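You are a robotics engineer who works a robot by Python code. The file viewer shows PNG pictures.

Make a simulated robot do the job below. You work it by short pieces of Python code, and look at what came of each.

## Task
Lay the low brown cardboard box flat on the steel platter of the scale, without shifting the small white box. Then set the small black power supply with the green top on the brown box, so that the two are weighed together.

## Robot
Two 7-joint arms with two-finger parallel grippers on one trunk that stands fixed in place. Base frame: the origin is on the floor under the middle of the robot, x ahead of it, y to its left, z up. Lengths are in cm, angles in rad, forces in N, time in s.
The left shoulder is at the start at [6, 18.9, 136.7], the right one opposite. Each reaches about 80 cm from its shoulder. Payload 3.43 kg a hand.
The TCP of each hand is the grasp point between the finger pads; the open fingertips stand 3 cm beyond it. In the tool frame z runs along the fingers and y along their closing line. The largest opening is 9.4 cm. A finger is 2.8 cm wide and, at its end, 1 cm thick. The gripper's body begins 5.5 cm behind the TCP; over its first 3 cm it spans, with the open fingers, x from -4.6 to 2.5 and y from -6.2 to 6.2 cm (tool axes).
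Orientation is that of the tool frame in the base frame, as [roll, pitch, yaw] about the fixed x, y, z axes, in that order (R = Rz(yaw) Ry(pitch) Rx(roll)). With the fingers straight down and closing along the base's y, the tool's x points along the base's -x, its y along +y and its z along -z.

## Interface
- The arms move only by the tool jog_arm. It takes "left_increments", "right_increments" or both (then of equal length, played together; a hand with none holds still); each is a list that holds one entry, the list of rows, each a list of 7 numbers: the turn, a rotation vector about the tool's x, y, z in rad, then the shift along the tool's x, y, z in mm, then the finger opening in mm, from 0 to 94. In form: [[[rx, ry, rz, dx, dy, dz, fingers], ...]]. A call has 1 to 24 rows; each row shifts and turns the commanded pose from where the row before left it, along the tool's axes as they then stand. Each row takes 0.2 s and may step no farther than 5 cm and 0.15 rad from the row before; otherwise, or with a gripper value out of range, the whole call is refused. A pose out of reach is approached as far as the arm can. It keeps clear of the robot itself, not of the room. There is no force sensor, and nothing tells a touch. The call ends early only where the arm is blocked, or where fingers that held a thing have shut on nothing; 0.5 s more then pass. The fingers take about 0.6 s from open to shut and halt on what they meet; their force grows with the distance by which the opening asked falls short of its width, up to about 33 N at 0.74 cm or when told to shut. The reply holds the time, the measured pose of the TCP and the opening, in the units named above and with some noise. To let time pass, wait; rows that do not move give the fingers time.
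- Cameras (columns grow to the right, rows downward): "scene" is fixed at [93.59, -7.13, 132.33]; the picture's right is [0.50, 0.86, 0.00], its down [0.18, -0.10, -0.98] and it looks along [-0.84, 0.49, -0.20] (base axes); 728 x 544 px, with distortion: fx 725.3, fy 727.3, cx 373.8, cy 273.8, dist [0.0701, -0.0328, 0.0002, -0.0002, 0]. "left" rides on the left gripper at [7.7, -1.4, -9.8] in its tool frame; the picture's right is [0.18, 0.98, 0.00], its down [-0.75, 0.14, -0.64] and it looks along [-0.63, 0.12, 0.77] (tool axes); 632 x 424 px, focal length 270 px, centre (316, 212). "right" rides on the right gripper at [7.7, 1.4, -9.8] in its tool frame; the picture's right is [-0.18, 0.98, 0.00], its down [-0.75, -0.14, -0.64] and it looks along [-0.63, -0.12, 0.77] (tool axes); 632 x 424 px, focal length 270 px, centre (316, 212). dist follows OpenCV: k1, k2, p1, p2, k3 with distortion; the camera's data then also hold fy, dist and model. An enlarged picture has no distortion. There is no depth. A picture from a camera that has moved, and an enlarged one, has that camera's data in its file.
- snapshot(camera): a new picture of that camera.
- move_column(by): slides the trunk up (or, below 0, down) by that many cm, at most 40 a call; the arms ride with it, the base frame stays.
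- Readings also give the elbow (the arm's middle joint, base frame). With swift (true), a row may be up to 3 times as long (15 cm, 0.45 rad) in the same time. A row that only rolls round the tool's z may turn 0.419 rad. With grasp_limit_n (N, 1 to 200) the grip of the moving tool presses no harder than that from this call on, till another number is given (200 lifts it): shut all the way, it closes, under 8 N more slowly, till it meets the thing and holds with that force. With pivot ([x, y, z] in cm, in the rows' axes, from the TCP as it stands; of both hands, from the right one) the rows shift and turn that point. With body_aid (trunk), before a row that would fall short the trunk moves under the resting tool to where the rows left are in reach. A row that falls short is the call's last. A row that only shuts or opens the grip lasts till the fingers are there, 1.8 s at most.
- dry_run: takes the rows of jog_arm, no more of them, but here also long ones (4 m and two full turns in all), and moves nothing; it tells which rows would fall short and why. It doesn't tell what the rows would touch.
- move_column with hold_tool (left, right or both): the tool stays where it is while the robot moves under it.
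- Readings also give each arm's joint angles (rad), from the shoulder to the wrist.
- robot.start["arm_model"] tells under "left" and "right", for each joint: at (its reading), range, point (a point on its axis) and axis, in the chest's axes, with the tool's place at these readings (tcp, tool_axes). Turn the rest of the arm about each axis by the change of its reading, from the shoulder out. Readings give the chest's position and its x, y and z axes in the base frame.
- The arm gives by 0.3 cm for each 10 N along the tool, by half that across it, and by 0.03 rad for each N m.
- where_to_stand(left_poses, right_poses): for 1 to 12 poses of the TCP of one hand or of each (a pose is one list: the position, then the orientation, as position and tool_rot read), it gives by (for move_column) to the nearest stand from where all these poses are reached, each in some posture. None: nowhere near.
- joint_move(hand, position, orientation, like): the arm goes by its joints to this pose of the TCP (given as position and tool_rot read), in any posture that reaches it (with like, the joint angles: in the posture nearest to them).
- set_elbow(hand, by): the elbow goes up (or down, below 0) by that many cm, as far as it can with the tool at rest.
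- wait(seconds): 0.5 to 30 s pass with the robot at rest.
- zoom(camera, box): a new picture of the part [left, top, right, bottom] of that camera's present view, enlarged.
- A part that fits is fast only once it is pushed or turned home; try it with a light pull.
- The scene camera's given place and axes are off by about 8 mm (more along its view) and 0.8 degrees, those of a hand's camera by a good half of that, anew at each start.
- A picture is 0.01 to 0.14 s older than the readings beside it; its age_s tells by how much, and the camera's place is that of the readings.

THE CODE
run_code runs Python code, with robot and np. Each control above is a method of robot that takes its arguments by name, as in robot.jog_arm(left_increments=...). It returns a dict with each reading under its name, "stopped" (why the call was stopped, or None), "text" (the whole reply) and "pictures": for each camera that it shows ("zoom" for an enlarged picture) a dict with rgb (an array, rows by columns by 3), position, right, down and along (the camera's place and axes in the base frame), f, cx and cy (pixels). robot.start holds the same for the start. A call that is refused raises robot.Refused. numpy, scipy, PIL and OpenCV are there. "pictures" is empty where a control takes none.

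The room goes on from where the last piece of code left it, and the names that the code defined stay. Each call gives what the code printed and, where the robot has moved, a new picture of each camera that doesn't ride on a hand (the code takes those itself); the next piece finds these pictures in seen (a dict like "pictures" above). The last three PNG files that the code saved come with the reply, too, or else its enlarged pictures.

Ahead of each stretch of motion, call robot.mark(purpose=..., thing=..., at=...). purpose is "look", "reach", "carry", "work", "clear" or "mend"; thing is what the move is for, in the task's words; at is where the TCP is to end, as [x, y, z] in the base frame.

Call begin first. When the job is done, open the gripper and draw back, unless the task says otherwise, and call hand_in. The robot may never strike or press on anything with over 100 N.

Request:
begin()

```text
The code runs in /workdir/runs/start0.
t: 0.0
left_position: [6.53, 45.23, 127.69]
left_tool_rot: [-3.139, 0.0, 3.141]
left_opening: 9.38
left_joint angles: [1.55, 0.014, 0.182, 2.278, 0.0, 0.668, -1.55]
left_elbow: [6.16, 25.49, 167.66]
right_position: [27.98, 5.53, 133.85]
right_tool_rot: [-3.139, 0.0, 3.141]
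right_opening: 9.41
right_joint angles: [-0.831, 0.115, 0.101, 1.969, 0.0, 0.956, 0.831]
right_elbow: [11.9, -12.48, 167.2]
trunk travel left (down, up): [-93.9, 5.1]
chest position: [0.0, 0.16, 136.69]
chest axes: [[1.0, 0.0, 0.0], [0.0, 1.0, -0.0013], [0.0, 0.0013, 1.0]]
at 0 s; pictures: scene
```

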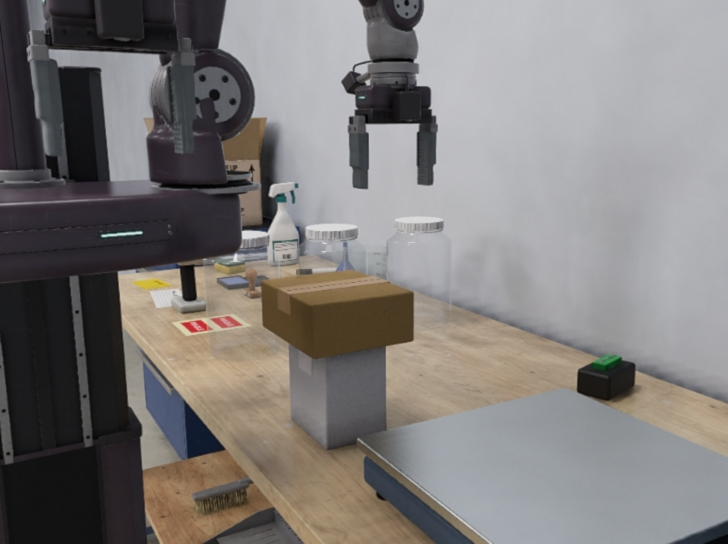

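```python
from PIL import Image
import json
print(robot.start.keys())
print(json.dumps(robot.start['arm_model'],default=str))
P0={}
for c in ['scene','left','right']:
    r=robot.snapshot(camera=c)
    p=r['pictures'][c]; P0[c]=p
    print({k:v for k,v in p.items() if k!='rgb'})
    Image.fromarray(p['rgb']).resize((p['rgb'].shape[1]*2,p['rgb'].shape[0]*2),Image.LANCZOS).save(c+'.png')
print(r['text'])
```

```text
dict_keys(['stopped', 'text', 't', 'left_position', 'left_tool_rot', 'left_opening', 'left_joint angles', 'left_elbow', 'right_position', 'right_tool_rot', 'right_opening', 'right_joint angles', 'right_elbow', 'trunk travel left (down, up)', 'chest position', 'chest axes', 'pictures', 'arm_model'])
{"left": {"at": [1.55003, 0.01379, 0.18151, 2.27713, -0.00017, 0.66916, -1.55003], "range": [[-2.25147, 2.25147], [-0.31416, 2.70526], [-0.45379, 1.65806], [0.03491, 2.56563], [-2.86234, 2.86234], [-2.00713, 0.95993], [-3.00197, 3.00197]], "point": [[6.0, 18.72, -9.94], [6.0, 18.71, 0.06], [6.0, 18.9, 15.94], [6.13, 25.37, 30.85], [6.3, 33.46, 26.22], [6.54, 44.89, 11.81], [6.54, 44.9, 4.81]], "axis": [[0.0, -0.0013, 1.0], [-0.9998, 0.0208, 0.0], [-0.9998, 0.0208, 0.0], [-0.9998, 0.0208, 0.0], [-0.0129, -0.6212, 0.7835], [-0.9998, 0.0208, 0.0001], [0.0, -0.0013, 1.0]], "slides": [false, false, false, false, false, false, false], "tcp": [6.54, 44.91, -8.69], "tool_axes": [[-1.0, 0.0001, 0.0], [0.0001, 1.0, 0.0013], [0.0, 0.0013, -1.0]]}, "right": {"at": [-0.83147, 0.11572, 0.10175, 1.96803, -0.00017, 0.95627, 0.83113], "range": [[-2.25147, 2.25147], [-0.31416, 2.70526], [-0.45379, 1.65806], [0.03491, 2.56563], [-2.86234, 2.86234], [-2.00713, 0.95993], [-3.00197, 3.00197]], "point": [[6.0, -19.05, -9.98], [6.0, -19.06, 0.02], [7.23, -17.73, 15.79], [11.82, -12.71, 30.55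], [17.93, -6.01, 28.4], [28.06, 5.11, 17.81], [28.06, 5.12, 10.81]], "axis": [[0.0, 0.0013, -1.0], [-0.7389, 0.6738, 0.0008], [-0.7389, 0.6738, 0.0008], [-0.7389, 0.6738, 0.0008], [0.5505, 0.6044, -0.5759], [-0.7389, 0.6738, 0.0008], [0.0, 0.0012, -1.0]], "slides": [false, false, false, false, false, false, false], "tcp": [28.06, 5.14, -2.69], "tool_axes": [[-1.0, -0.0004, 0.0], [-0.0004, 1.0, 0.0012], [0.0, 0.0012, -1.0]]}}
{'position': array([ 93.59,  -7.13, 132.33]), 'right': array([0.5047, 0.8633, 0.    ]), 'down': array([ 0.177 , -0.1035, -0.9788]), 'along': array([-0.845 ,  0.4939, -0.205 ]), 'f': 725.3, 'cx': 373.8, 'cy': 273.8, 'fy': 727.3, 'dist': array([ 0.0701, -0.0328,  0.0002, -0.0002,  0.    ]), 'model': 'radial', 'age_s': 0.123}
{'position': array([ -1.  ,  43.79, 137.42]), 'right': array([-0.1829,  0.9831, -0.0016]), 'down': array([0.7532, 0.1411, 0.6425]), 'along': array([ 0.6319,  0.1163, -0.7663]), 'f': 270.3, 'cx': 316.0, 'cy': 212.0, 'age_s': 0.125}
{'position': array([ 20.45,   6.86, 143.64]), 'right': array([ 0.1829,  0.9832, -0.002 ]), 'down': array([ 0.7532, -0.1389,  0.643 ]), 'along': array([ 0.6319, -0.119 , -0.7659]), 'f': 270.3, 'cx': 316.0, 'cy': 212.0, 'age_s': 0.128}
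taken
at 0 s; pictures: scene.png, left.png, right.png
```

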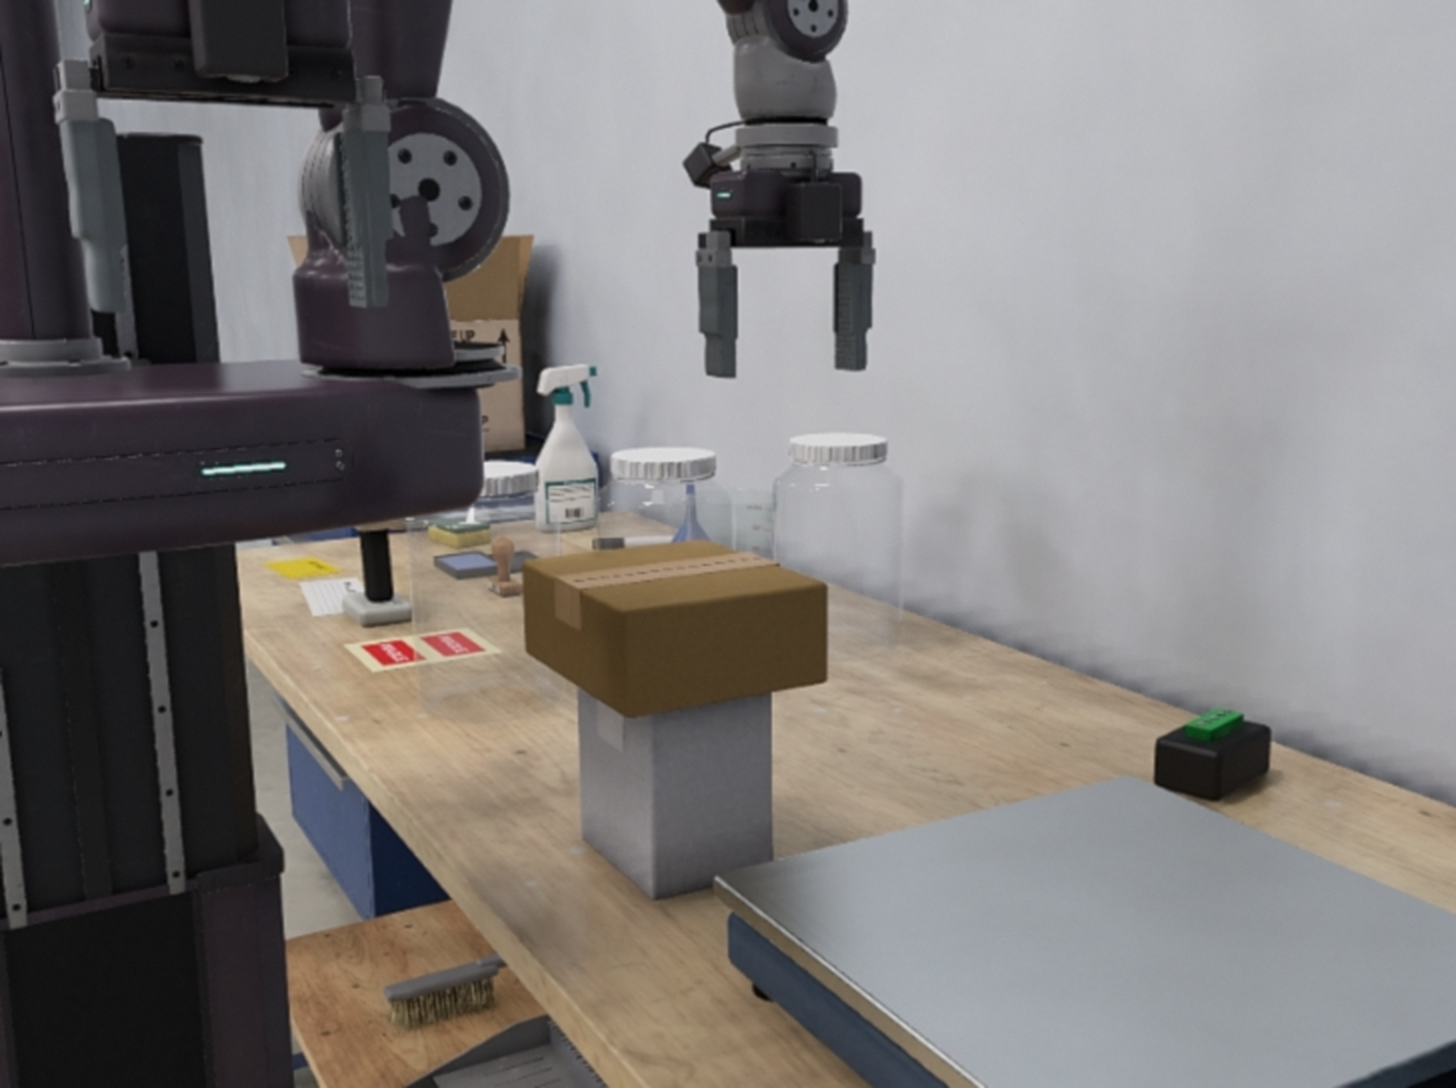

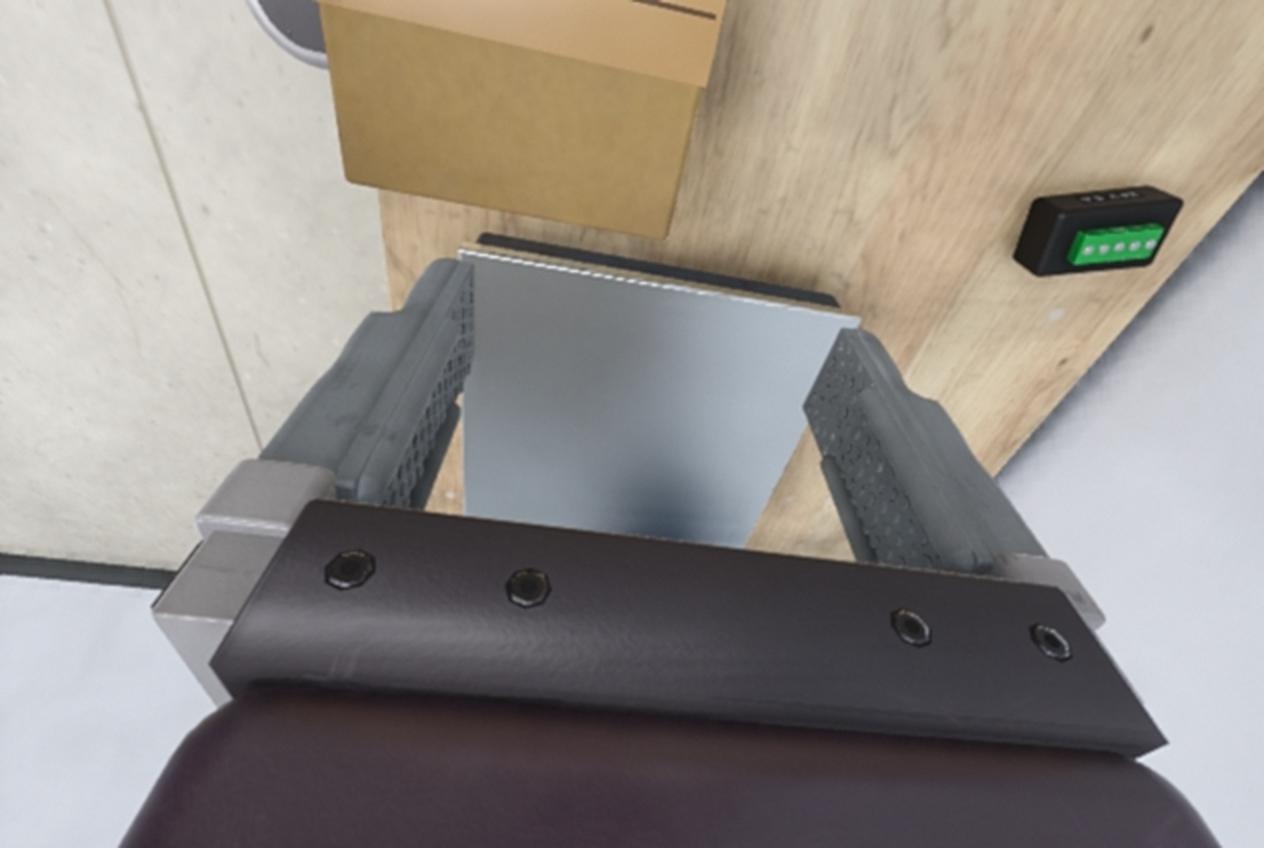

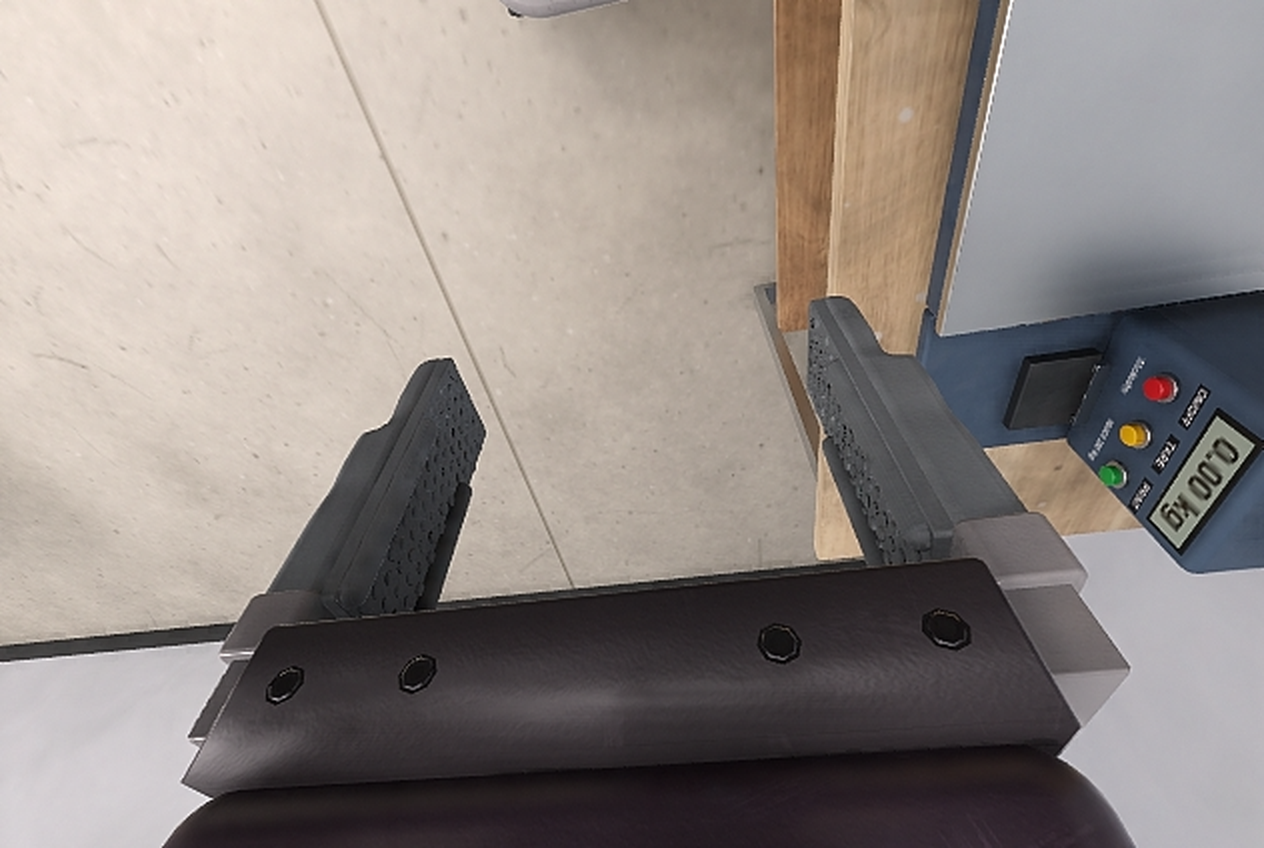

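```python
Z={}
def zoom(cam,box,name):
    r=robot.zoom(camera=cam,box=box)
    p=r['pictures']['zoom']; Z[name]=p
    Image.fromarray(p['rgb']).save(name+'.png')
    print(name,p['rgb'].shape,{k:v for k,v in p.items() if k!='rgb'})
    return p
zoom('scene',[240,255,440,455],'sbox')
zoom('scene',[540,330,660,420],'sps')
zoom('scene',[340,370,728,544],'sscale')
```

```text
sbox (543, 728, 3) {'position': array([ 93.59,  -7.13, 132.33]), 'right': array([0.5047, 0.8633, 0.    ]), 'down': array([ 0.177 , -0.1035, -0.9788]), 'along': array([-0.845 ,  0.4939, -0.205 ]), 'f': 1982.0, 'cx': 455.9, 'cy': 51.1, 'age_s': 0.123}
sps (543, 728, 3) {'position': array([ 93.59,  -7.13, 132.33]), 'right': array([0.5047, 0.8633, 0.    ]), 'down': array([ 0.177 , -0.1035, -0.9788]), 'along': array([-0.845 ,  0.4939, -0.205 ]), 'f': 4404.3, 'cx': -998.0, 'cy': -337.0, 'age_s': 0.123}
sscale (543, 728, 3) {'position': array([ 93.59,  -7.13, 132.33]), 'right': array([0.5047, 0.8633, 0.    ]), 'down': array([ 0.177 , -0.1035, -0.9788]), 'along': array([-0.845 ,  0.4939, -0.205 ]), 'f': 1379.8, 'cx': 64.1, 'cy': 20.4, 'age_s': 0.123}
at 0 s; pictures: sbox.png, sps.png, sscale.png
```

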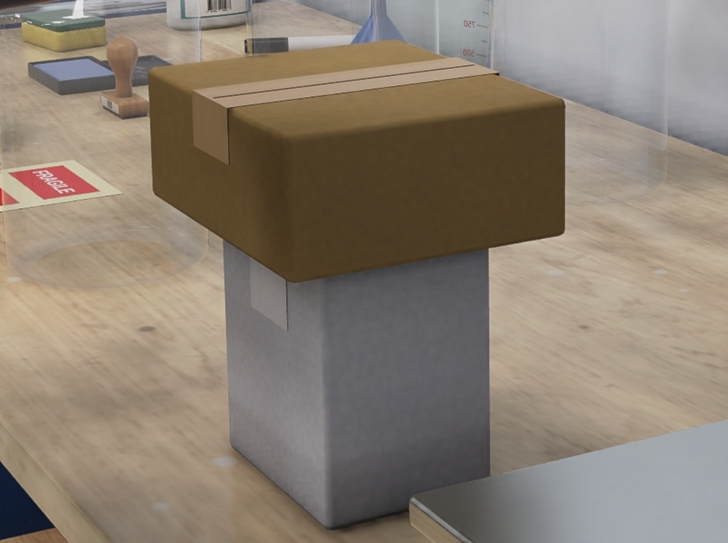

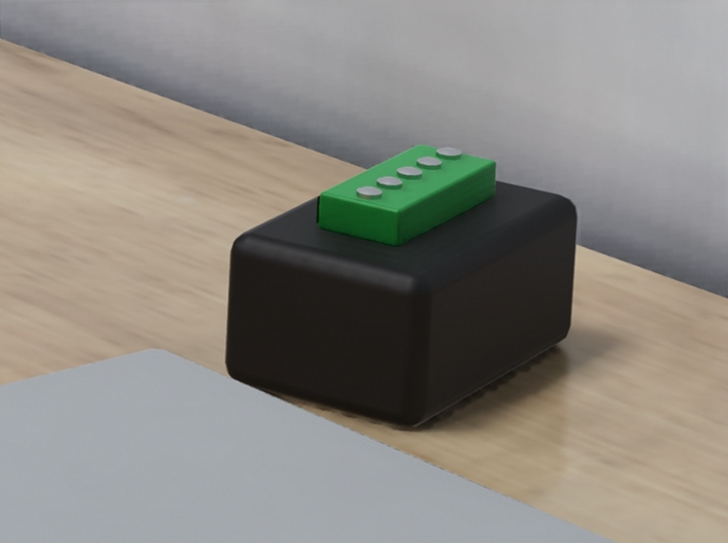

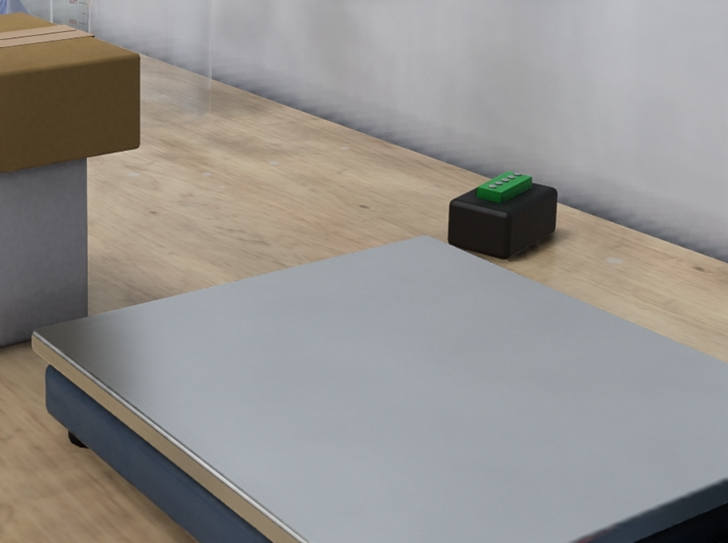

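```python
zoom('left',[140,0,450,208],'lbox')
zoom('left',[490,75,610,155],'lps')
zoom('right',[380,0,632,300],'rscale')
```

```text
lbox (424, 632, 3) {'position': array([ -1.  ,  43.79, 137.42]), 'right': array([-0.1829,  0.9831, -0.0016]), 'down': array([0.7532, 0.1411, 0.6425]), 'along': array([ 0.6319,  0.1163, -0.7663]), 'f': 550.9, 'cx': 358.8, 'cy': 432.2, 'age_s': 0.125}
lps (424, 632, 3) {'position': array([ -1.  ,  43.79, 137.42]), 'right': array([-0.1829,  0.9831, -0.0016]), 'down': array([0.7532, 0.1411, 0.6425]), 'along': array([ 0.6319,  0.1163, -0.7663]), 'f': 1423.3, 'cx': -916.4, 'cy': 722.9, 'age_s': 0.125}
rscale (424, 632, 3) {'position': array([ 20.45,   6.86, 143.64]), 'right': array([ 0.1829,  0.9832, -0.002 ]), 'down': array([ 0.7532, -0.1389,  0.643 ]), 'along': array([ 0.6319, -0.119 , -0.7659]), 'f': 382.0, 'cx': 185.4, 'cy': 299.6, 'age_s': 0.128}
at 0 s; pictures: lbox.png, lps.png, rscale.png
```

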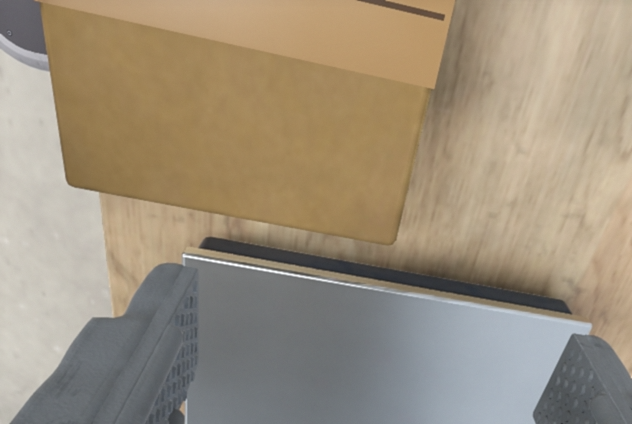

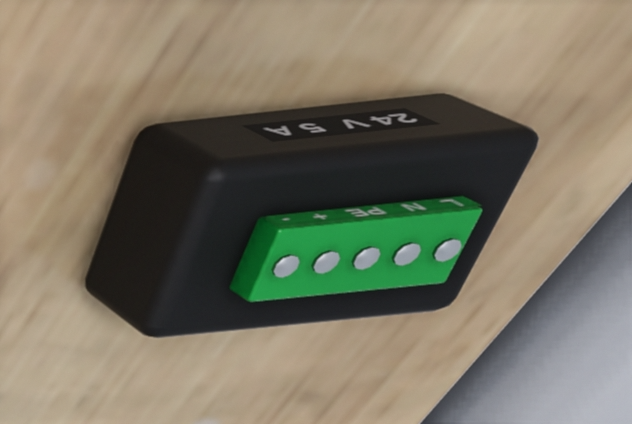

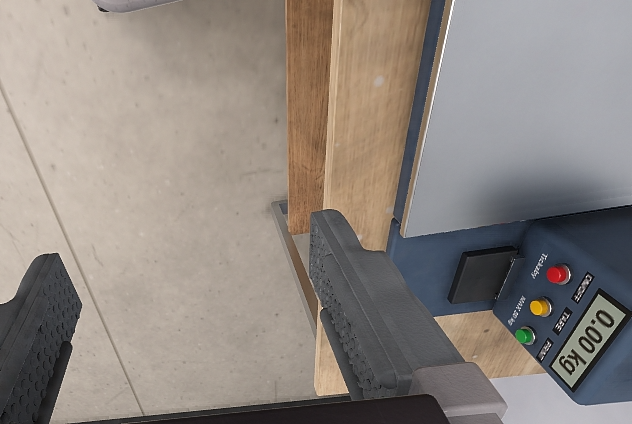

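```python
import cv2
from scipy.spatial.transform import Rotation as Rot
np.set_printoptions(precision=2,suppress=True)
def ray(p,uv):
    u,v=uv
    if 'dist' in p:
        K=np.array([[p['f'],0,p['cx']],[0,p['fy'],p['cy']],[0,0,1]])
        x,y=cv2.undistortPoints(np.array([[[u,v]]],float),K,np.array(p['dist']))[0,0]
    else:
        x=(u-p['cx'])/p['f']; y=(v-p['cy'])/p['f']
    d=np.array(p['along'])+x*np.array(p['right'])+y*np.array(p['down'])
    return np.array(p['position'],float),d/np.linalg.norm(d)
def tri(*obs):
    A=np.zeros((3,3));b=np.zeros(3);rs=[ray(*o) for o in obs]
    for o,d in rs:
        M=np.eye(3)-np.outer(d,d);A+=M;b+=M@o
    X=np.linalg.solve(A,b)
    return X,[round(float(np.linalg.norm(np.cross(X-o,d))),2) for o,d in rs]
def onz(p,uv,z):
    o,d=ray(p,uv);return o+d*(z-o[2])/d[2]
def proj(p,X):
    X=np.asarray(X,float)-p['position']
    z=X@p['along'];x=X@p['right']/z;y=X@p['down']/z
    if 'dist' in p:
        k1,k2,p1,p2,k3=p['dist'];r2=x*x+y*y;s=1+k1*r2+k2*r2*r2
        x,y=x*s+2*p1*x*y+p2*(r2+2*x*x),y*s+p1*(r2+2*y*y)+2*p2*x*y
    return np.stack([p['cx']+p['f']*x,p['cy']+p.get('fy',p['f'])*y],-1)
print('box top +x -y',tri((Z['sbox'],(289,138)),(Z['lbox'],(66,185))))
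print('box top +x +y',tri((Z['sbox'],(565,99)),(Z['lbox'],(396,245))))
print('tape +x +y',tri((Z['sbox'],(499,73)),(Z['lbox'],(434,89))))
print('tape +x -y',tri((Z['sbox'],(227,108)),(Z['lbox'],(39,2))))
print('platter -x -y',tri((Z['sscale'],(32,332)),(Z['lbox'],(183,256))))
print('platter -x +y',tri((Z['sscale'],(426,235)),(Z['lbox'],(592,324))))
for a,b in zip([(369,192),(389,182),(409,172),(429,162),(449,152)],[(286,266),(326,262),(366,258),(407,254),(448,250)]):
    print('screw',tri((Z['sps'],a),(Z['lps'],b)))
print('left tips',proj(P0['scene'],[[6.53,45.23-5.2,124.69],[6.53,45.23+5.2,124.69]])*2)
print('right tips',proj(P0['scene'],[[27.98,5.53-5.2,130.85],[27.98,5.53+5.2,130.85]])*2)
```

```text
box top +x -y (array([  9.83,  31.78, 108.97]), [0.7, 0.7])
box top +x +y (array([  9.8 ,  48.02, 108.71]), [0.35, 0.35])
tape +x +y (array([  2.63,  48.22, 108.71]), [0.49, 0.49])
tape +x -y (array([  2.64,  31.79, 109.02]), [0.67, 0.67])
platter -x -y (array([19.42, 33.27, 93.75]), [0.44, 0.44])
platter -x +y (array([19.23, 68.96, 93.44]), [0.31, 0.31])
screw (array([10.17, 86.3 , 91.86]), [0.27, 0.27])
screw (array([ 9.81, 87.5 , 91.85]), [0.27, 0.27])
screw (array([ 9.45, 88.71, 91.84]), [0.27, 0.27])
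screw (array([ 9.09, 89.93, 91.83]), [0.27, 0.27])
screw (array([ 8.73, 91.16, 91.83]), [0.27, 0.27])
left tips [[699.99 358.02]
 [828.28 352.25]]
right tips [[ 86.83 276.02]
 [347.1  275.01]]
at 0 s; pictures: none, as the robot has not moved
```

```python
zoom('scene',[320,100,460,205],'sltip')
zoom('scene',[15,20,215,170],'srtip')
zoom('scene',[310,0,470,130],'slhand')
```

```text
sltip (543, 728, 3) {'position': array([ 93.59,  -7.13, 132.33]), 'right': array([0.5 , 0.86, 0.  ]), 'down': array([ 0.18, -0.1 , -0.98]), 'along': array([-0.84,  0.49, -0.2 ]), 'f': 3775.4, 'cx': 279.8, 'cy': 898.9, 'age_s': 0.123}
srtip (543, 728, 3) {'position': array([ 93.59,  -7.13, 132.33]), 'right': array([0.5 , 0.86, 0.  ]), 'down': array([ 0.18, -0.1 , -0.98]), 'along': array([-0.84,  0.49, -0.2 ]), 'f': 2649.8, 'cx': 1295.9, 'cy': 915.0, 'age_s': 0.123}
slhand (543, 728, 3) {'position': array([ 93.59,  -7.13, 132.33]), 'right': array([0.5 , 0.86, 0.  ]), 'down': array([ 0.18, -0.1 , -0.98]), 'along': array([-0.84,  0.49, -0.2 ]), 'f': 3081.9, 'cx': 295.4, 'cy': 1149.7, 'age_s': 0.123}
at 0 s; pictures: sltip.png, srtip.png, slhand.png
```

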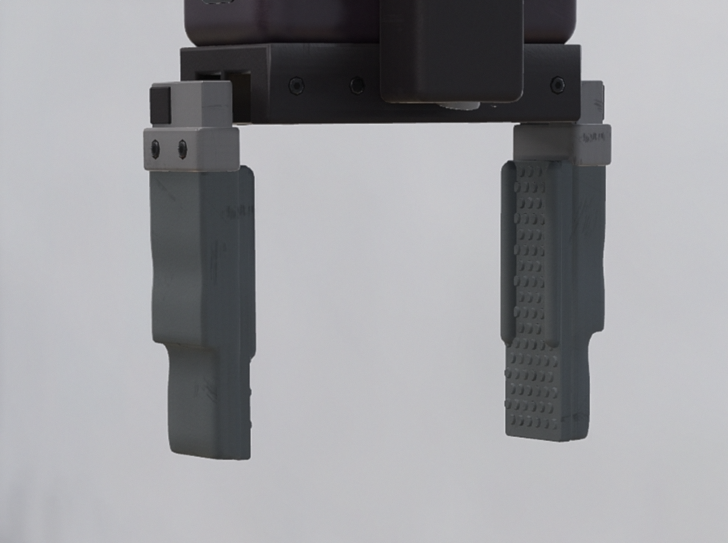

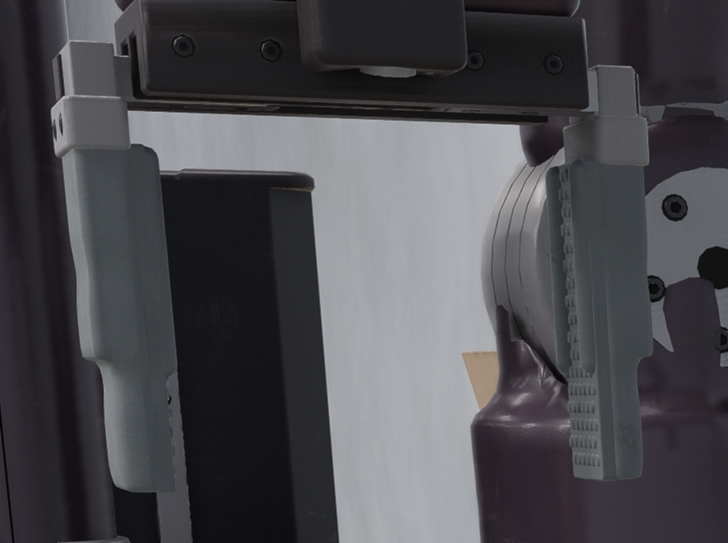

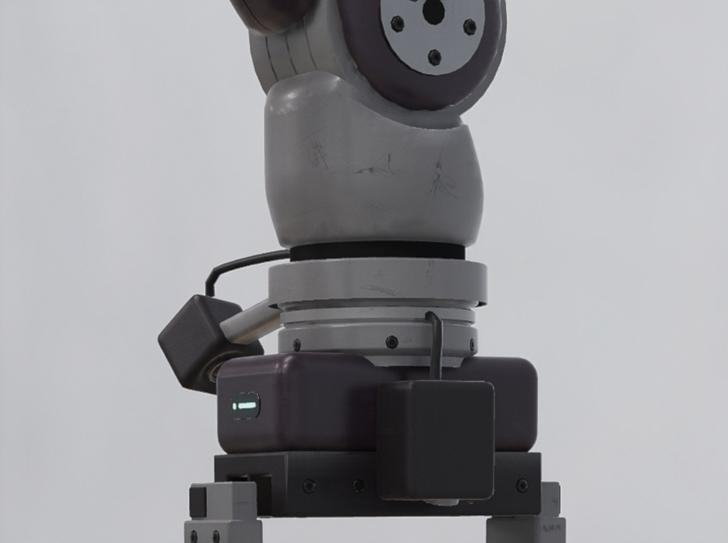

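```python
from scipy.optimize import least_squares
def Rrpy(r): return Rot.from_euler('xyz',r).as_matrix()
S=robot.start
def pose(r,h): return np.array(r[h+'_position'],float),Rrpy(r[h+'_tool_rot'])
for k,p in list(Z.items())+list(P0.items()):
    p['cam']={'s':'scene','l':'left','r':'right'}[k[0]]
    if p['cam']!='scene': p['pose']=pose(S,p['cam'])
def corr(p,c):
    q=dict(p);A=np.stack([p['right'],p['down'],p['along']],1)
    A2=A@Rot.from_rotvec(c[3:]).as_matrix()
    q['position']=p['position']+A@c[:3];q['right'],q['down'],q['along']=A2.T
    return q
names=dict(tz=86.,bx=0.,by=40.,byaw=0.,bl=19.,bw=16.,bh=7.,bz=109.,wx=0.,wy=40.,wyaw=0.,wl=12.,ww=10.,
 px=39.,py=51.,pyaw=0.,pl=40.,pw=36.,pz=94.,sx=9.5,sy=88.,syaw=0.28,sl=6.5,sw=10.,sh=4.5,gz=92.,gp=1.26,fw=1.15,fl=3.0)
def cor(v,o,a,b,z):
    c,s=np.cos(v[o+'yaw']),np.sin(v[o+'yaw']);x=a*v[o+'l']/2;y=b*v[o+'w']/2
    return np.array([v[o+'x']+c*x-s*y,v[o+'y']+s*x+c*y,z])
def tip(v,ps,a,b,op=9.4): return ps[0]+ps[1]@np.array([-a*v['fw'],b*op/2,v['fl']])
L0=pose(S,'left');R0=pose(S,'right')
OBS=[]
def ob(p,uv,fn,s=1.0): OBS.append((p,np.array(uv,float),fn,s))
ob(Z['sltip'],(251,460),lambda v:tip(v,L0,1,-1),4);ob(Z['sltip'],(561,442),lambda v:tip(v,L0,1,1),4);ob(Z['sltip'],(505,434),lambda v:tip(v,L0,-1,1),4)
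ob(Z['srtip'],(175,492),lambda v:tip(v,R0,1,-1),4);ob(Z['srtip'],(603,481),lambda v:tip(v,R0,1,1),4);ob(Z['srtip'],(573,478),lambda v:tip(v,R0,-1,1),4)
for uv,a,b in [((475,261),-1,-1),((468,364),1,-1),((842,327),-1,1),((804,405),1,1)]:
    ob(P0['left'],np.array(uv)/2,lambda v,a=a,b=b:tip(v,L0,a,b),2.5)
for uv,a,b in [((452,358),-1,-1),((486,432),1,-1),((810,299),-1,1),((808,398),1,1)]:
    ob(P0['right'],np.array(uv)/2,lambda v,a=a,b=b:tip(v,R0,a,b),2.5)
for uv,a,b,t in [((289,138),1,-1,1),((566,99),1,1,1),((148,68),-1,-1,1),((394,38),-1,1,1),((292,284),1,-1,0),((565,234),1,1,0),((153,193),-1,-1,0)]:
    ob(Z['sbox'],uv,lambda v,a=a,b=b,t=t:cor(v,'b',a,b,v['bz']-(1-t)*v['bh']),2)
ob(Z['lbox'],(66,186),lambda v:cor(v,'b',1,-1,v['bz']),2);ob(Z['lbox'],(396,246),lambda v:cor(v,'b',1,1,v['bz']),2)
ob(Z['sbox'],(329,530),lambda v:cor(v,'w',1,-1,v['tz']),2);ob(Z['sbox'],(230,446),lambda v:cor(v,'w',-1,-1,v['tz']),2)
ob(Z['sscale'],(31,332),lambda v:cor(v,'p',-1,-1,v['pz']),1.5);ob(Z['lbox'],(183,255),lambda v:cor(v,'p',-1,-1,v['pz']),1.5)
ob(Z['sps'],(156,347),lambda v:cor(v,'p',-1,1,v['pz']),4);ob(Z['lbox'],(592,324),lambda v:cor(v,'p',-1,1,v['pz']),1.5)
ob(Z['rscale'],(403,238),lambda v:cor(v,'p',1,-1,v['pz']),1.5)
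for i,(a,b) in enumerate(zip([(369,192),(389,182),(409,172),(429,162),(449,152)],[(286,266),(326,262),(366,258),(407,254),(448,250)])):
    fn=lambda v,i=i:cor(v,'s',0,(i-2)*v['gp']*2/v['sw'],v['gz'])
    ob(Z['sps'],a,fn,3);ob(Z['lps'],b,fn,3)
for uv,a,b,t in [((229,236),-1,-1,1),((420,282),1,-1,1),((579,196),1,1,1),((224,378),-1,-1,0),((416,431),1,-1,0),((570,337),1,1,0)]:
    ob(Z['sps'],uv,lambda v,a=a,b=b,t=t:cor(v,'s',a,b,v['tz']+t*v['sh']),6)
for uv,a,b,t in [((214,170),-1,-1,1),((543,131),-1,1,1),((150,340),1,-1,1),((450,308),1,1,1),((141,125),-1,-1,0),((82,290),1,-1,0),((446,91),-1,1,0)]:
    ob(Z['lps'],uv,lambda v,a=a,b=b,t=t:cor(v,'s',a,b,v['tz']+t*v['sh']),6)
LINES=[]
def ln(p,uv,f1,f2,s=1.5): LINES.append((p,np.array(uv,float),f1,f2,s))
ln(Z['sbox'],(490,470),lambda v:cor(v,'w',1,1,v['tz']),lambda v:cor(v,'w',1,1,v['tz']+10))
ln(Z['sbox'],(489,255),lambda v:cor(v,'w',1,1,v['tz']),lambda v:cor(v,'w',1,1,v['tz']+10))
ln(Z['sbox'],(223,245),lambda v:cor(v,'w',-1,-1,v['tz']),lambda v:cor(v,'w',-1,-1,v['tz']+10))
ln(Z['sbox'],(405,511),lambda v:cor(v,'w',1,-1,v['tz']),lambda v:cor(v,'w',1,1,v['tz']))
ln(Z['sscale'],(303,542),lambda v:cor(v,'p',-1,-1,v['pz']),lambda v:cor(v,'p',1,-1,v['pz']),3)
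ln(Z['rscale'],(452,2),lambda v:cor(v,'p',-1,-1,v['pz']),lambda v:cor(v,'p',1,-1,v['pz']))
ln(Z['sscale'],(727,364),lambda v:cor(v,'p',-1,1,v['pz']),lambda v:cor(v,'p',1,1,v['pz']),2)
ln(Z['rscale'],(520,222),lambda v:cor(v,'p',1,-1,v['pz']),lambda v:cor(v,'p',1,1,v['pz']))
def unpack(x):
    return {'scene':x[:6],'left':x[6:12],'right':x[12:18]},dict(zip(names,x[18:]))
def res(x):
    C,v=unpack(x);r=[]
    r+=list(C['scene']/np.array([.6,.6,1.,.011,.011,.011]))
    for h in('left','right'): r+=list(C[h]/np.array([.35,.35,.5,.006,.006,.006]))
    r+=[(v['fw']-1.2)/.2,(v['fl']-3)/.1]
    for p,uv,fn,s in OBS: r+=list((proj(corr(p,C[p['cam']]),fn(v))-uv)/s)
    for p,uv,f1,f2,s in LINES:
        q=corr(p,C[p['cam']]);a=proj(q,f1(v));b=proj(q,f2(v));d=(b-a)/np.linalg.norm(b-a)
        r.append((d[0]*(uv-a)[1]-d[1]*(uv-a)[0])/s)
    return np.array(r)
def fit():
    global C,V
    x0=np.r_[np.zeros(18),list(names.values())]
    so=least_squares(res,x0)
    C,V=unpack(so.x);sd=np.sqrt(np.diag(np.linalg.pinv(so.jac.T@so.jac)))
    for k in C: print(k,C[k][:3],np.degrees(C[k][3:]))
    print({k:(round(float(V[k]),3),round(float(s),2)) for k,s in zip(V,sd[18:])})
    print(so.cost,so.fun)
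fit()
```

```text
scene [-0.02 -1.09  0.41] [ 0.15 -0.89  0.46]
left [-0.46 -0.11  0.22] [ 0.07 -0.27  0.28]
right [ 0.06 -0.91 -0.09] [ 0.25 -0.04 -0.18]
{'tz': (88.22, 0.22), 'bx': (-0.338, 0.2), 'by': (39.11, 0.1), 'byaw': (-0.003, 0.01), 'bl': (18.896, 0.32), 'bw': (15.654, 0.09), 'bh': (7.271, 0.09), 'bz': (110.182, 0.13), 'wx': (-0.163, 0.39), 'wy': (39.034, 0.2), 'wyaw': (0.004, 0.01), 'wl': (12.844, 0.29), 'ww': (9.751, 0.13), 'px': (35.887, 0.22), 'py': (49.779, 0.19), 'pyaw': (-0.003, 0.0), 'pl': (34.922, 0.47), 'pw': (34.492, 0.17), 'pz': (95.063, 0.17), 'sx': (9.197, 0.23), 'sy': (85.719, 0.3), 'syaw': (0.289, 0.01), 'sl': (5.694, 0.1), 'sw': (9.521, 0.14), 'sh': (4.173, 0.12), 'gz': (93.737, 0.19), 'gp': (1.194, 0.03), 'fw': (1.394, 0.05), 'fl': (2.971, 0.09)}
16.793186669225687 [-0.04 -1.82  0.41  0.23 -1.41  0.73 -1.31 -0.32  0.45  0.2  -0.78  0.83
  0.18 -2.61 -0.19  0.73 -0.12 -0.52  0.97 -0.29  0.75 -0.13 -0.5  -0.05
 -0.55  0.24  0.51  0.   -0.42 -0.2  -0.51 -0.32 -0.26  0.64  1.3  -0.77
 -0.26 -0.39 -0.66  0.56 -0.16 -0.09  0.3   0.61  0.07  0.16 -0.07 -1.68
 -0.2   0.06 -0.19 -0.15 -0.46 -0.21  0.62  0.    0.41 -0.17  0.3   0.13
 -0.23  0.05  0.32  0.   -0.5  -0.29  0.01  0.06  0.1  -0.01  0.8  -0.1
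 -0.85 -0.46 -0.43  0.53  0.5   0.55 -0.19  0.34 -0.05  0.   -0.13  0.07
  0.05 -0.05 -0.02  0.03  0.05 -0.06  0.14 -0.01 -0.04 -0.02  0.02 -0.07
 -0.22  0.06 -0.05 -0.12  0.32  0.06  0.46  0.16 -0.12  0.46  0.03 -0.02
 -0.26 -0.38 -0.1   0.06  0.3  -0.3   0.37  0.3  -0.25  0.05  0.23  0.37
 -0.3   0.01 -0.07 -0.1  -0.2   0.08 -0.24  0.24  0.07  0.04  0.2   0.13
  0.01  0.38]
at 0 s; pictures: none, as the robot has not moved
```

```python
AM=S['arm_model']
def fk(q,h='left',chest=np.array([0,0.16,136.69]),CA=np.array(S['chest axes']).T):
    m=AM[h];R=np.eye(3);t=np.zeros(3);pts=[]
    for i in range(7):
        p=np.array(m['point'][i]);a=np.array(m['axis'][i]);a=a/np.linalg.norm(a)
        pts.append(R@p+t)
        Ri=Rot.from_rotvec(a*(q[i]-m['at'][i])).as_matrix()
        t=R@(p-Ri@p)+t;R=R@Ri
    P=R@np.array(m['tcp'])+t;Rt=R@np.array(m['tool_axes']).T
    return chest+CA@P,CA@Rt,np.array([chest+CA@p for p in pts])
def ik(P,R,q0,h='left',dz=0,w=0.02):
    rg=np.array(AM[h]['range']);ch=np.array([0,0.16,136.69+dz])
    def f(q):
        p,r,_=fk(q,h,ch)
        return np.r_[p-P,20*Rot.from_matrix(r@R.T).as_rotvec(),w*(q-q0)]
    so=least_squares(f,np.clip(q0,rg[:,0]+.03,rg[:,1]-.03),bounds=(rg[:,0]+.02,rg[:,1]-.02))
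    return so.x,np.linalg.norm(so.fun[:6])
def Rzx(z,x):
    z=np.array(z,float);z/=np.linalg.norm(z);x=np.array(x,float);x-=z*(x@z);x/=np.linalg.norm(x)
    return np.stack([x,np.cross(z,x),z],1)
q0=np.array(S['left_joint angles'])
print(fk(q0)[0])
for sx in (1,-1):
  for j5 in (2.3,-2.3):
    for j7 in (-2,0,2):
        q,e=ik(np.array([16,39.1,106.7]),Rzx([-1,0,0],[0,sx,0]),np.array([.6,.6,.7,1.8,j5,-1.6,j7]))
        if e<.1:
            q2,e2=ik(np.array([9.7,39.1,106.7]),Rzx([-1,0,0],[0,sx,0]),q)
            q3,e3=ik(np.array([36,29,98.7]),Rzx([0,1,0],[sx,0,0]),q2)
            print(sx,q,q2,round(e2,2),q3,round(e3,2))
cs=lambda n:corr(Z[n] if n in Z else P0[n],C[(Z[n] if n in Z else P0[n])['cam']])
print('jar1',onz(cs('sbox'),(105,262),88.2),'jar3',onz(cs('scene'),(420,320),88.2))
print('wall',onz(cs('sps'),(0,38),88.2),onz(cs('sps'),(727,297),88.2))
print('table edge',onz(cs('scene'),(130,335),88.2),onz(cs('scene'),(310,543),88.2))
for z in (100,105,110): print('display',z,onz(cs('right'),(533,220),z),onz(cs('right'),(565,158),z),onz(cs('right'),(594,286),z),onz(cs('sscale'),(727,478),z),onz(cs('sscale'),(585,540),z))
```

```text
[  6.54  45.03 127.91]
1 [ 0.59  1.29  0.6   1.11  2.55 -1.69  1.49] [ 0.7   1.2   0.72  1.24  2.45 -1.56  1.58] 0.0 [-0.33  1.55  0.59  0.97  1.9  -1.58  1.54] 0.0
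1 [ 0.59  1.34  0.49  1.2   2.55 -1.67  1.51] [ 0.7   1.26  0.59  1.34  2.44 -1.53  1.6 ] 0.0 [-0.33  1.59  0.49  1.06  1.9  -1.57  1.56] 0.0
-1 [ 0.59  1.31  0.53  1.17  2.55 -1.68 -1.64] [ 0.7   1.23  0.64  1.3   2.45 -1.54 -1.55] 0.0 [-0.33  1.57  0.53  1.02  1.9  -1.58 -1.59] 0.0
-1 [ 0.59  1.36  0.43  1.24  2.55 -1.66 -1.63] [ 0.7   1.28  0.54  1.38  2.44 -1.52 -1.53] 0.0 [-0.33  1.61  0.44  1.1   1.9  -1.57 -1.57] 0.0
jar1 [-43.54  39.83  88.2 ] jar3 [-44.88  83.17  88.2 ]
wall [-20.73  97.8   88.2 ] [10.57 97.72 88.2 ]
table edge [-68.36  22.37  88.2 ] [25.95 22.54 88.2 ]
display 100 [ 65.29  45.21 100.  ] [ 50.55  46.05 100.  ] [ 93.37  68.7  100.  ] [ 58.02  47.13 100.  ] [ 58.13  37.64 100.  ]
display 105 [ 60.    40.79 105.  ] [ 46.98  41.53 105.  ] [ 84.83  61.56 105.  ] [ 63.27  39.03 105.  ] [ 63.37  30.97 105.  ]
display 110 [ 54.72  36.36 110.  ] [ 43.4   37.01 110.  ] [ 76.29  54.41 110.  ] [ 68.53  30.93 110.  ] [ 68.61  24.29 110.  ]
at 0 s; pictures: none, as the robot has not moved
```

```python
RG=Rzx([-1,0,0],[0,-1,0]);RP=Rzx([0,1,0],[-1,0,0])
def rpy(R): return Rot.from_matrix(R).as_euler('xyz').tolist()
qa,e=ik(np.array([18,39.1,106.8]),RG,np.array([.6,1.2,.6,1.3,2.5,-1.6,-1.6]));print(qa,e)
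for s in np.linspace(0,1,11):
    p,R,pts=fk(q0+(qa-q0)*s);print(round(s,1),p,R[:,2],'cam',p+R@[7.7,-1.4,-9.8],'wrist',pts[5])
def rows_of(poses,op):
    out=[]
    ops=op if hasattr(op,'__len__') else [op]*(len(poses)-1)
    for (p0,Ra),(p1,Rb),o in zip(poses[:-1],poses[1:],ops):
        out.append([*Rot.from_matrix(Ra.T@Rb).as_rotvec().tolist(),*(10*Ra.T@(p1-p0)).tolist(),float(o)])
    return out
ps=[fk(q0+(qa-q0)*s)[:2] for s in np.linspace(0,1,25)]
print(robot.dry_run(left_increments=[rows_of(ps,94)])['text'])
u=np.array([-np.sin(.289),np.cos(.289),0])
for t in (25,30,35,40,45):
    a=np.radians(t);z=u*np.sin(a)+np.array([0,0,-np.cos(a)])
    R=Rzx(z,u)
    print(t,robot.where_to_stand(left_poses=[[9.2,85.7,92]+rpy(R)])['text'])
print(robot.where_to_stand(left_poses=[[9.7,39.1,106.7]+rpy(RG),[36,29,98.7]+rpy(RP),[36,34,99]+rpy(RP)])['text'])
```

```text
[ 0.56  1.35  0.49  1.12  2.58 -1.73 -1.67] 1.2255742628780404e-05
0.0 [  6.54  45.03 127.91] [ 0. -0. -1.] cam [ -1.16  43.64 137.71] wrist [  6.54  45.05 148.41]
0.1 [ 12.21  52.17 126.09] [ 0.13  0.19 -0.97] cam [  3.54  48.21 134.25] wrist [  9.55  48.35 146.06]
0.2 [ 16.76  58.41 124.36] [ 0.18  0.36 -0.91] cam [  8.21  51.94 130.86] wrist [ 13.15  50.96 143.12]
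0.3 [ 19.89  63.27 122.26] [ 0.13  0.51 -0.85] cam [ 12.49  54.52 127.35] wrist [ 17.17  52.73 139.63]
0.4 [ 21.54  66.23 119.56] [ 0.01  0.62 -0.79] cam [ 16.19  55.65 123.65] wrist [ 21.4   53.54 135.66]
0.5 [ 21.88  66.89 116.38] [-0.18  0.66 -0.73] cam [ 19.23  55.12 119.82] wrist [ 25.61  53.33 131.3 ]
0.6 [ 21.27  65.05 113.06] [-0.4   0.63 -0.66] cam [ 21.64  52.87 116.02] wrist [ 29.56  52.11 126.62]
0.7 [ 20.13  60.82 110.1 ] [-0.63  0.53 -0.57] cam [ 23.55  49.   112.51] wrist [ 33.03  49.94 121.73]
0.8 [ 18.93  54.6  107.94] [-0.82  0.37 -0.43] cam [ 25.11  43.8  109.52] wrist [ 35.78  46.92 116.73]
0.9 [ 18.12  47.09 106.85] [-0.95  0.19 -0.24] cam [ 26.48  37.75 107.16] wrist [ 37.65  43.24 111.72]
1.0 [ 18.   39.1 106.8] [-1.  0. -0.] cam [ 27.8  31.4 105.4] wrist [ 38.5   39.1  106.81]
every row is in reach
25 by: None
30 by: None
35 by: -30.0
40 by: -30.0
45 by: -30.0
by: None
at 0 s; pictures: scene
```

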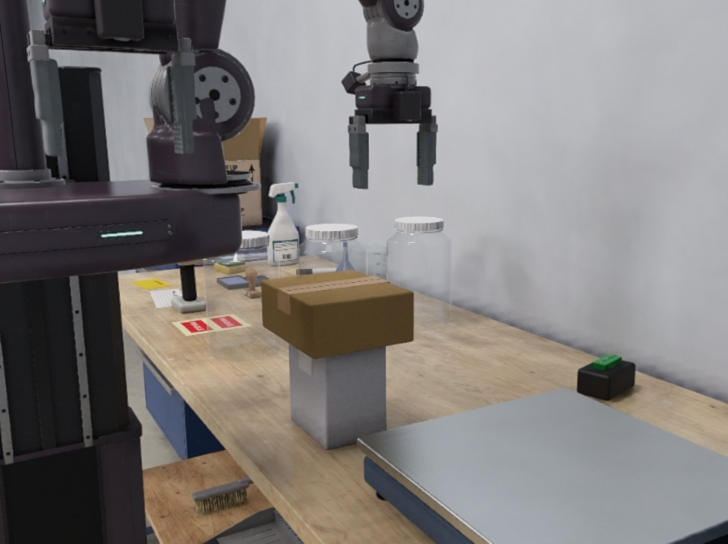

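```python
for P,R in [([9.7,39.1,106.7],RG),([36,29,98.7],RP),([36,36,99],RP),([36,42,99],RP),([32,29,98.7],RP)]:
    print(P,robot.where_to_stand(left_poses=[P+rpy(R)])['text'],robot.where_to_stand(left_poses=[P+rpy(R)],right_poses=[[36,-22,133.85]+rpy(R0[1])])['text'])
Rz=lambda a:Rot.from_rotvec([0,0,a]).as_matrix()
ps=[fk(q0+(qa-q0)*s)[:2] for s in np.linspace(0,1,11)]
ps[0]=L0
ps+=[(np.array([9.7,39.1,106.7]),RG),(np.array([9.7,39.1,110]),RG),(np.array([25,36,110]),Rz(-.7)@RG),(np.array([35,29,106]),RP),(np.array([35,29,98.7]),RP),(np.array([35,25,98.7]),RP),(np.array([35,31,99]),RP)]
pr=[(R0[0]+np.array([6,-24,0])*min(1,i/10),R0[1]) for i in range(len(ps))]
print(robot.dry_run(left_increments=[rows_of(ps,94)])['text'])
print(robot.dry_run(left_increments=[rows_of(ps,94)],right_increments=[rows_of(pr,94)])['text'])
for t in (30,35,40,45,50,55):
    a=np.radians(t);z=u*np.sin(a)+np.array([0,0,-np.cos(a)])
    for dz in (0,-5,-10,-15,-20,-25):
        q,e=ik(np.array([9.5,84.7,92]),Rzx(z,u),np.array([1.5,1.5,.2,.3,0,.3,-2.8]),dz=dz)
        if e<.05: print(t,dz,q)
```

```text
[9.7, 39.1, 106.7] by: 0.0 by: 0.0
[36, 29, 98.7] by: -60.0 by: None
[36, 36, 99] by: 0.0 by: 0.0
[36, 42, 99] by: -10.0 by: 0.0
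[32, 29, 98.7] by: -70.0 by: None
left hand would fall short: row 14, 15, 16, 17 (row 14: the arm would meet the other arm; short by 7.6 cm and 0.524 rad; the last pose is in reach with the trunk moved by 5.0 cm; with body_aid the robot looks for a place from which the rows are in reach)
every row is in reach
30 -10 [ 1.46  1.65  0.12  0.28 -0.34  0.63 -2.51]
30 -15 [ 1.46  1.37  0.32  0.37 -0.35  0.62 -2.5 ]
30 -20 [ 1.46  1.2   0.36  0.48 -0.34  0.64 -2.51]
30 -25 [ 1.46  1.09  0.35  0.56 -0.32  0.68 -2.54]
35 -10 [ 1.45  1.53  0.39  0.15 -0.46  0.55 -2.4 ]
35 -15 [ 1.45  1.28  0.54  0.26 -0.47  0.54 -2.39]
35 -20 [ 1.45  1.1   0.57  0.41 -0.46  0.54 -2.39]
35 -25 [ 1.45  0.99  0.52  0.54 -0.44  0.57 -2.42]
40 -5 [ 1.44  1.87  0.13  0.05 -0.58  0.5  -2.29]
40 -10 [ 1.44  1.47  0.56  0.05 -0.61  0.48 -2.25]
40 -15 [ 1.44  1.25  0.75  0.05 -0.57  0.51 -2.29]
40 -20 [ 1.44  1.05  0.81  0.18 -0.56  0.52 -2.31]
40 -25 [ 1.44  0.9   0.76  0.37 -0.56  0.52 -2.31]
45 -5 [ 1.42  1.76  0.32  0.05 -0.86  0.4  -2.  ]
45 -10 [ 1.42  1.43  0.66  0.05 -0.87  0.4  -1.99]
45 -15 [ 1.42  1.2   0.84  0.05 -0.8   0.43 -2.07]
45 -20 [ 1.42  1.02  0.96  0.05 -0.71  0.47 -2.17]
45 -25 [ 1.42  0.88  1.02  0.06 -0.63  0.53 -2.27]
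50 -5 [ 1.41  1.72  0.41  0.05 -1.2   0.36 -1.66]
50 -10 [ 1.41  1.41  0.72  0.05 -1.2   0.36 -1.66]
50 -15 [ 1.41  1.18  0.91  0.05 -1.1   0.38 -1.77]
50 -20 [ 1.41  1.    1.03  0.05 -0.97  0.41 -1.91]
50 -25 [ 1.41  0.84  1.1   0.05 -0.84  0.46 -2.06]
55 -5 [ 1.41  1.73  0.44  0.05 -1.55  0.37 -1.32]
55 -10 [ 1.41  1.41  0.76  0.05 -1.55  0.37 -1.32]
55 -15 [ 1.41  1.18  0.95  0.05 -1.44  0.37 -1.43]
55 -20 [ 1.41  0.98  1.08  0.05 -1.29  0.38 -1.6 ]
55 -25 [ 1.41  0.82  1.16  0.05 -1.11  0.41 -1.79]
at 0 s; pictures: scene
```

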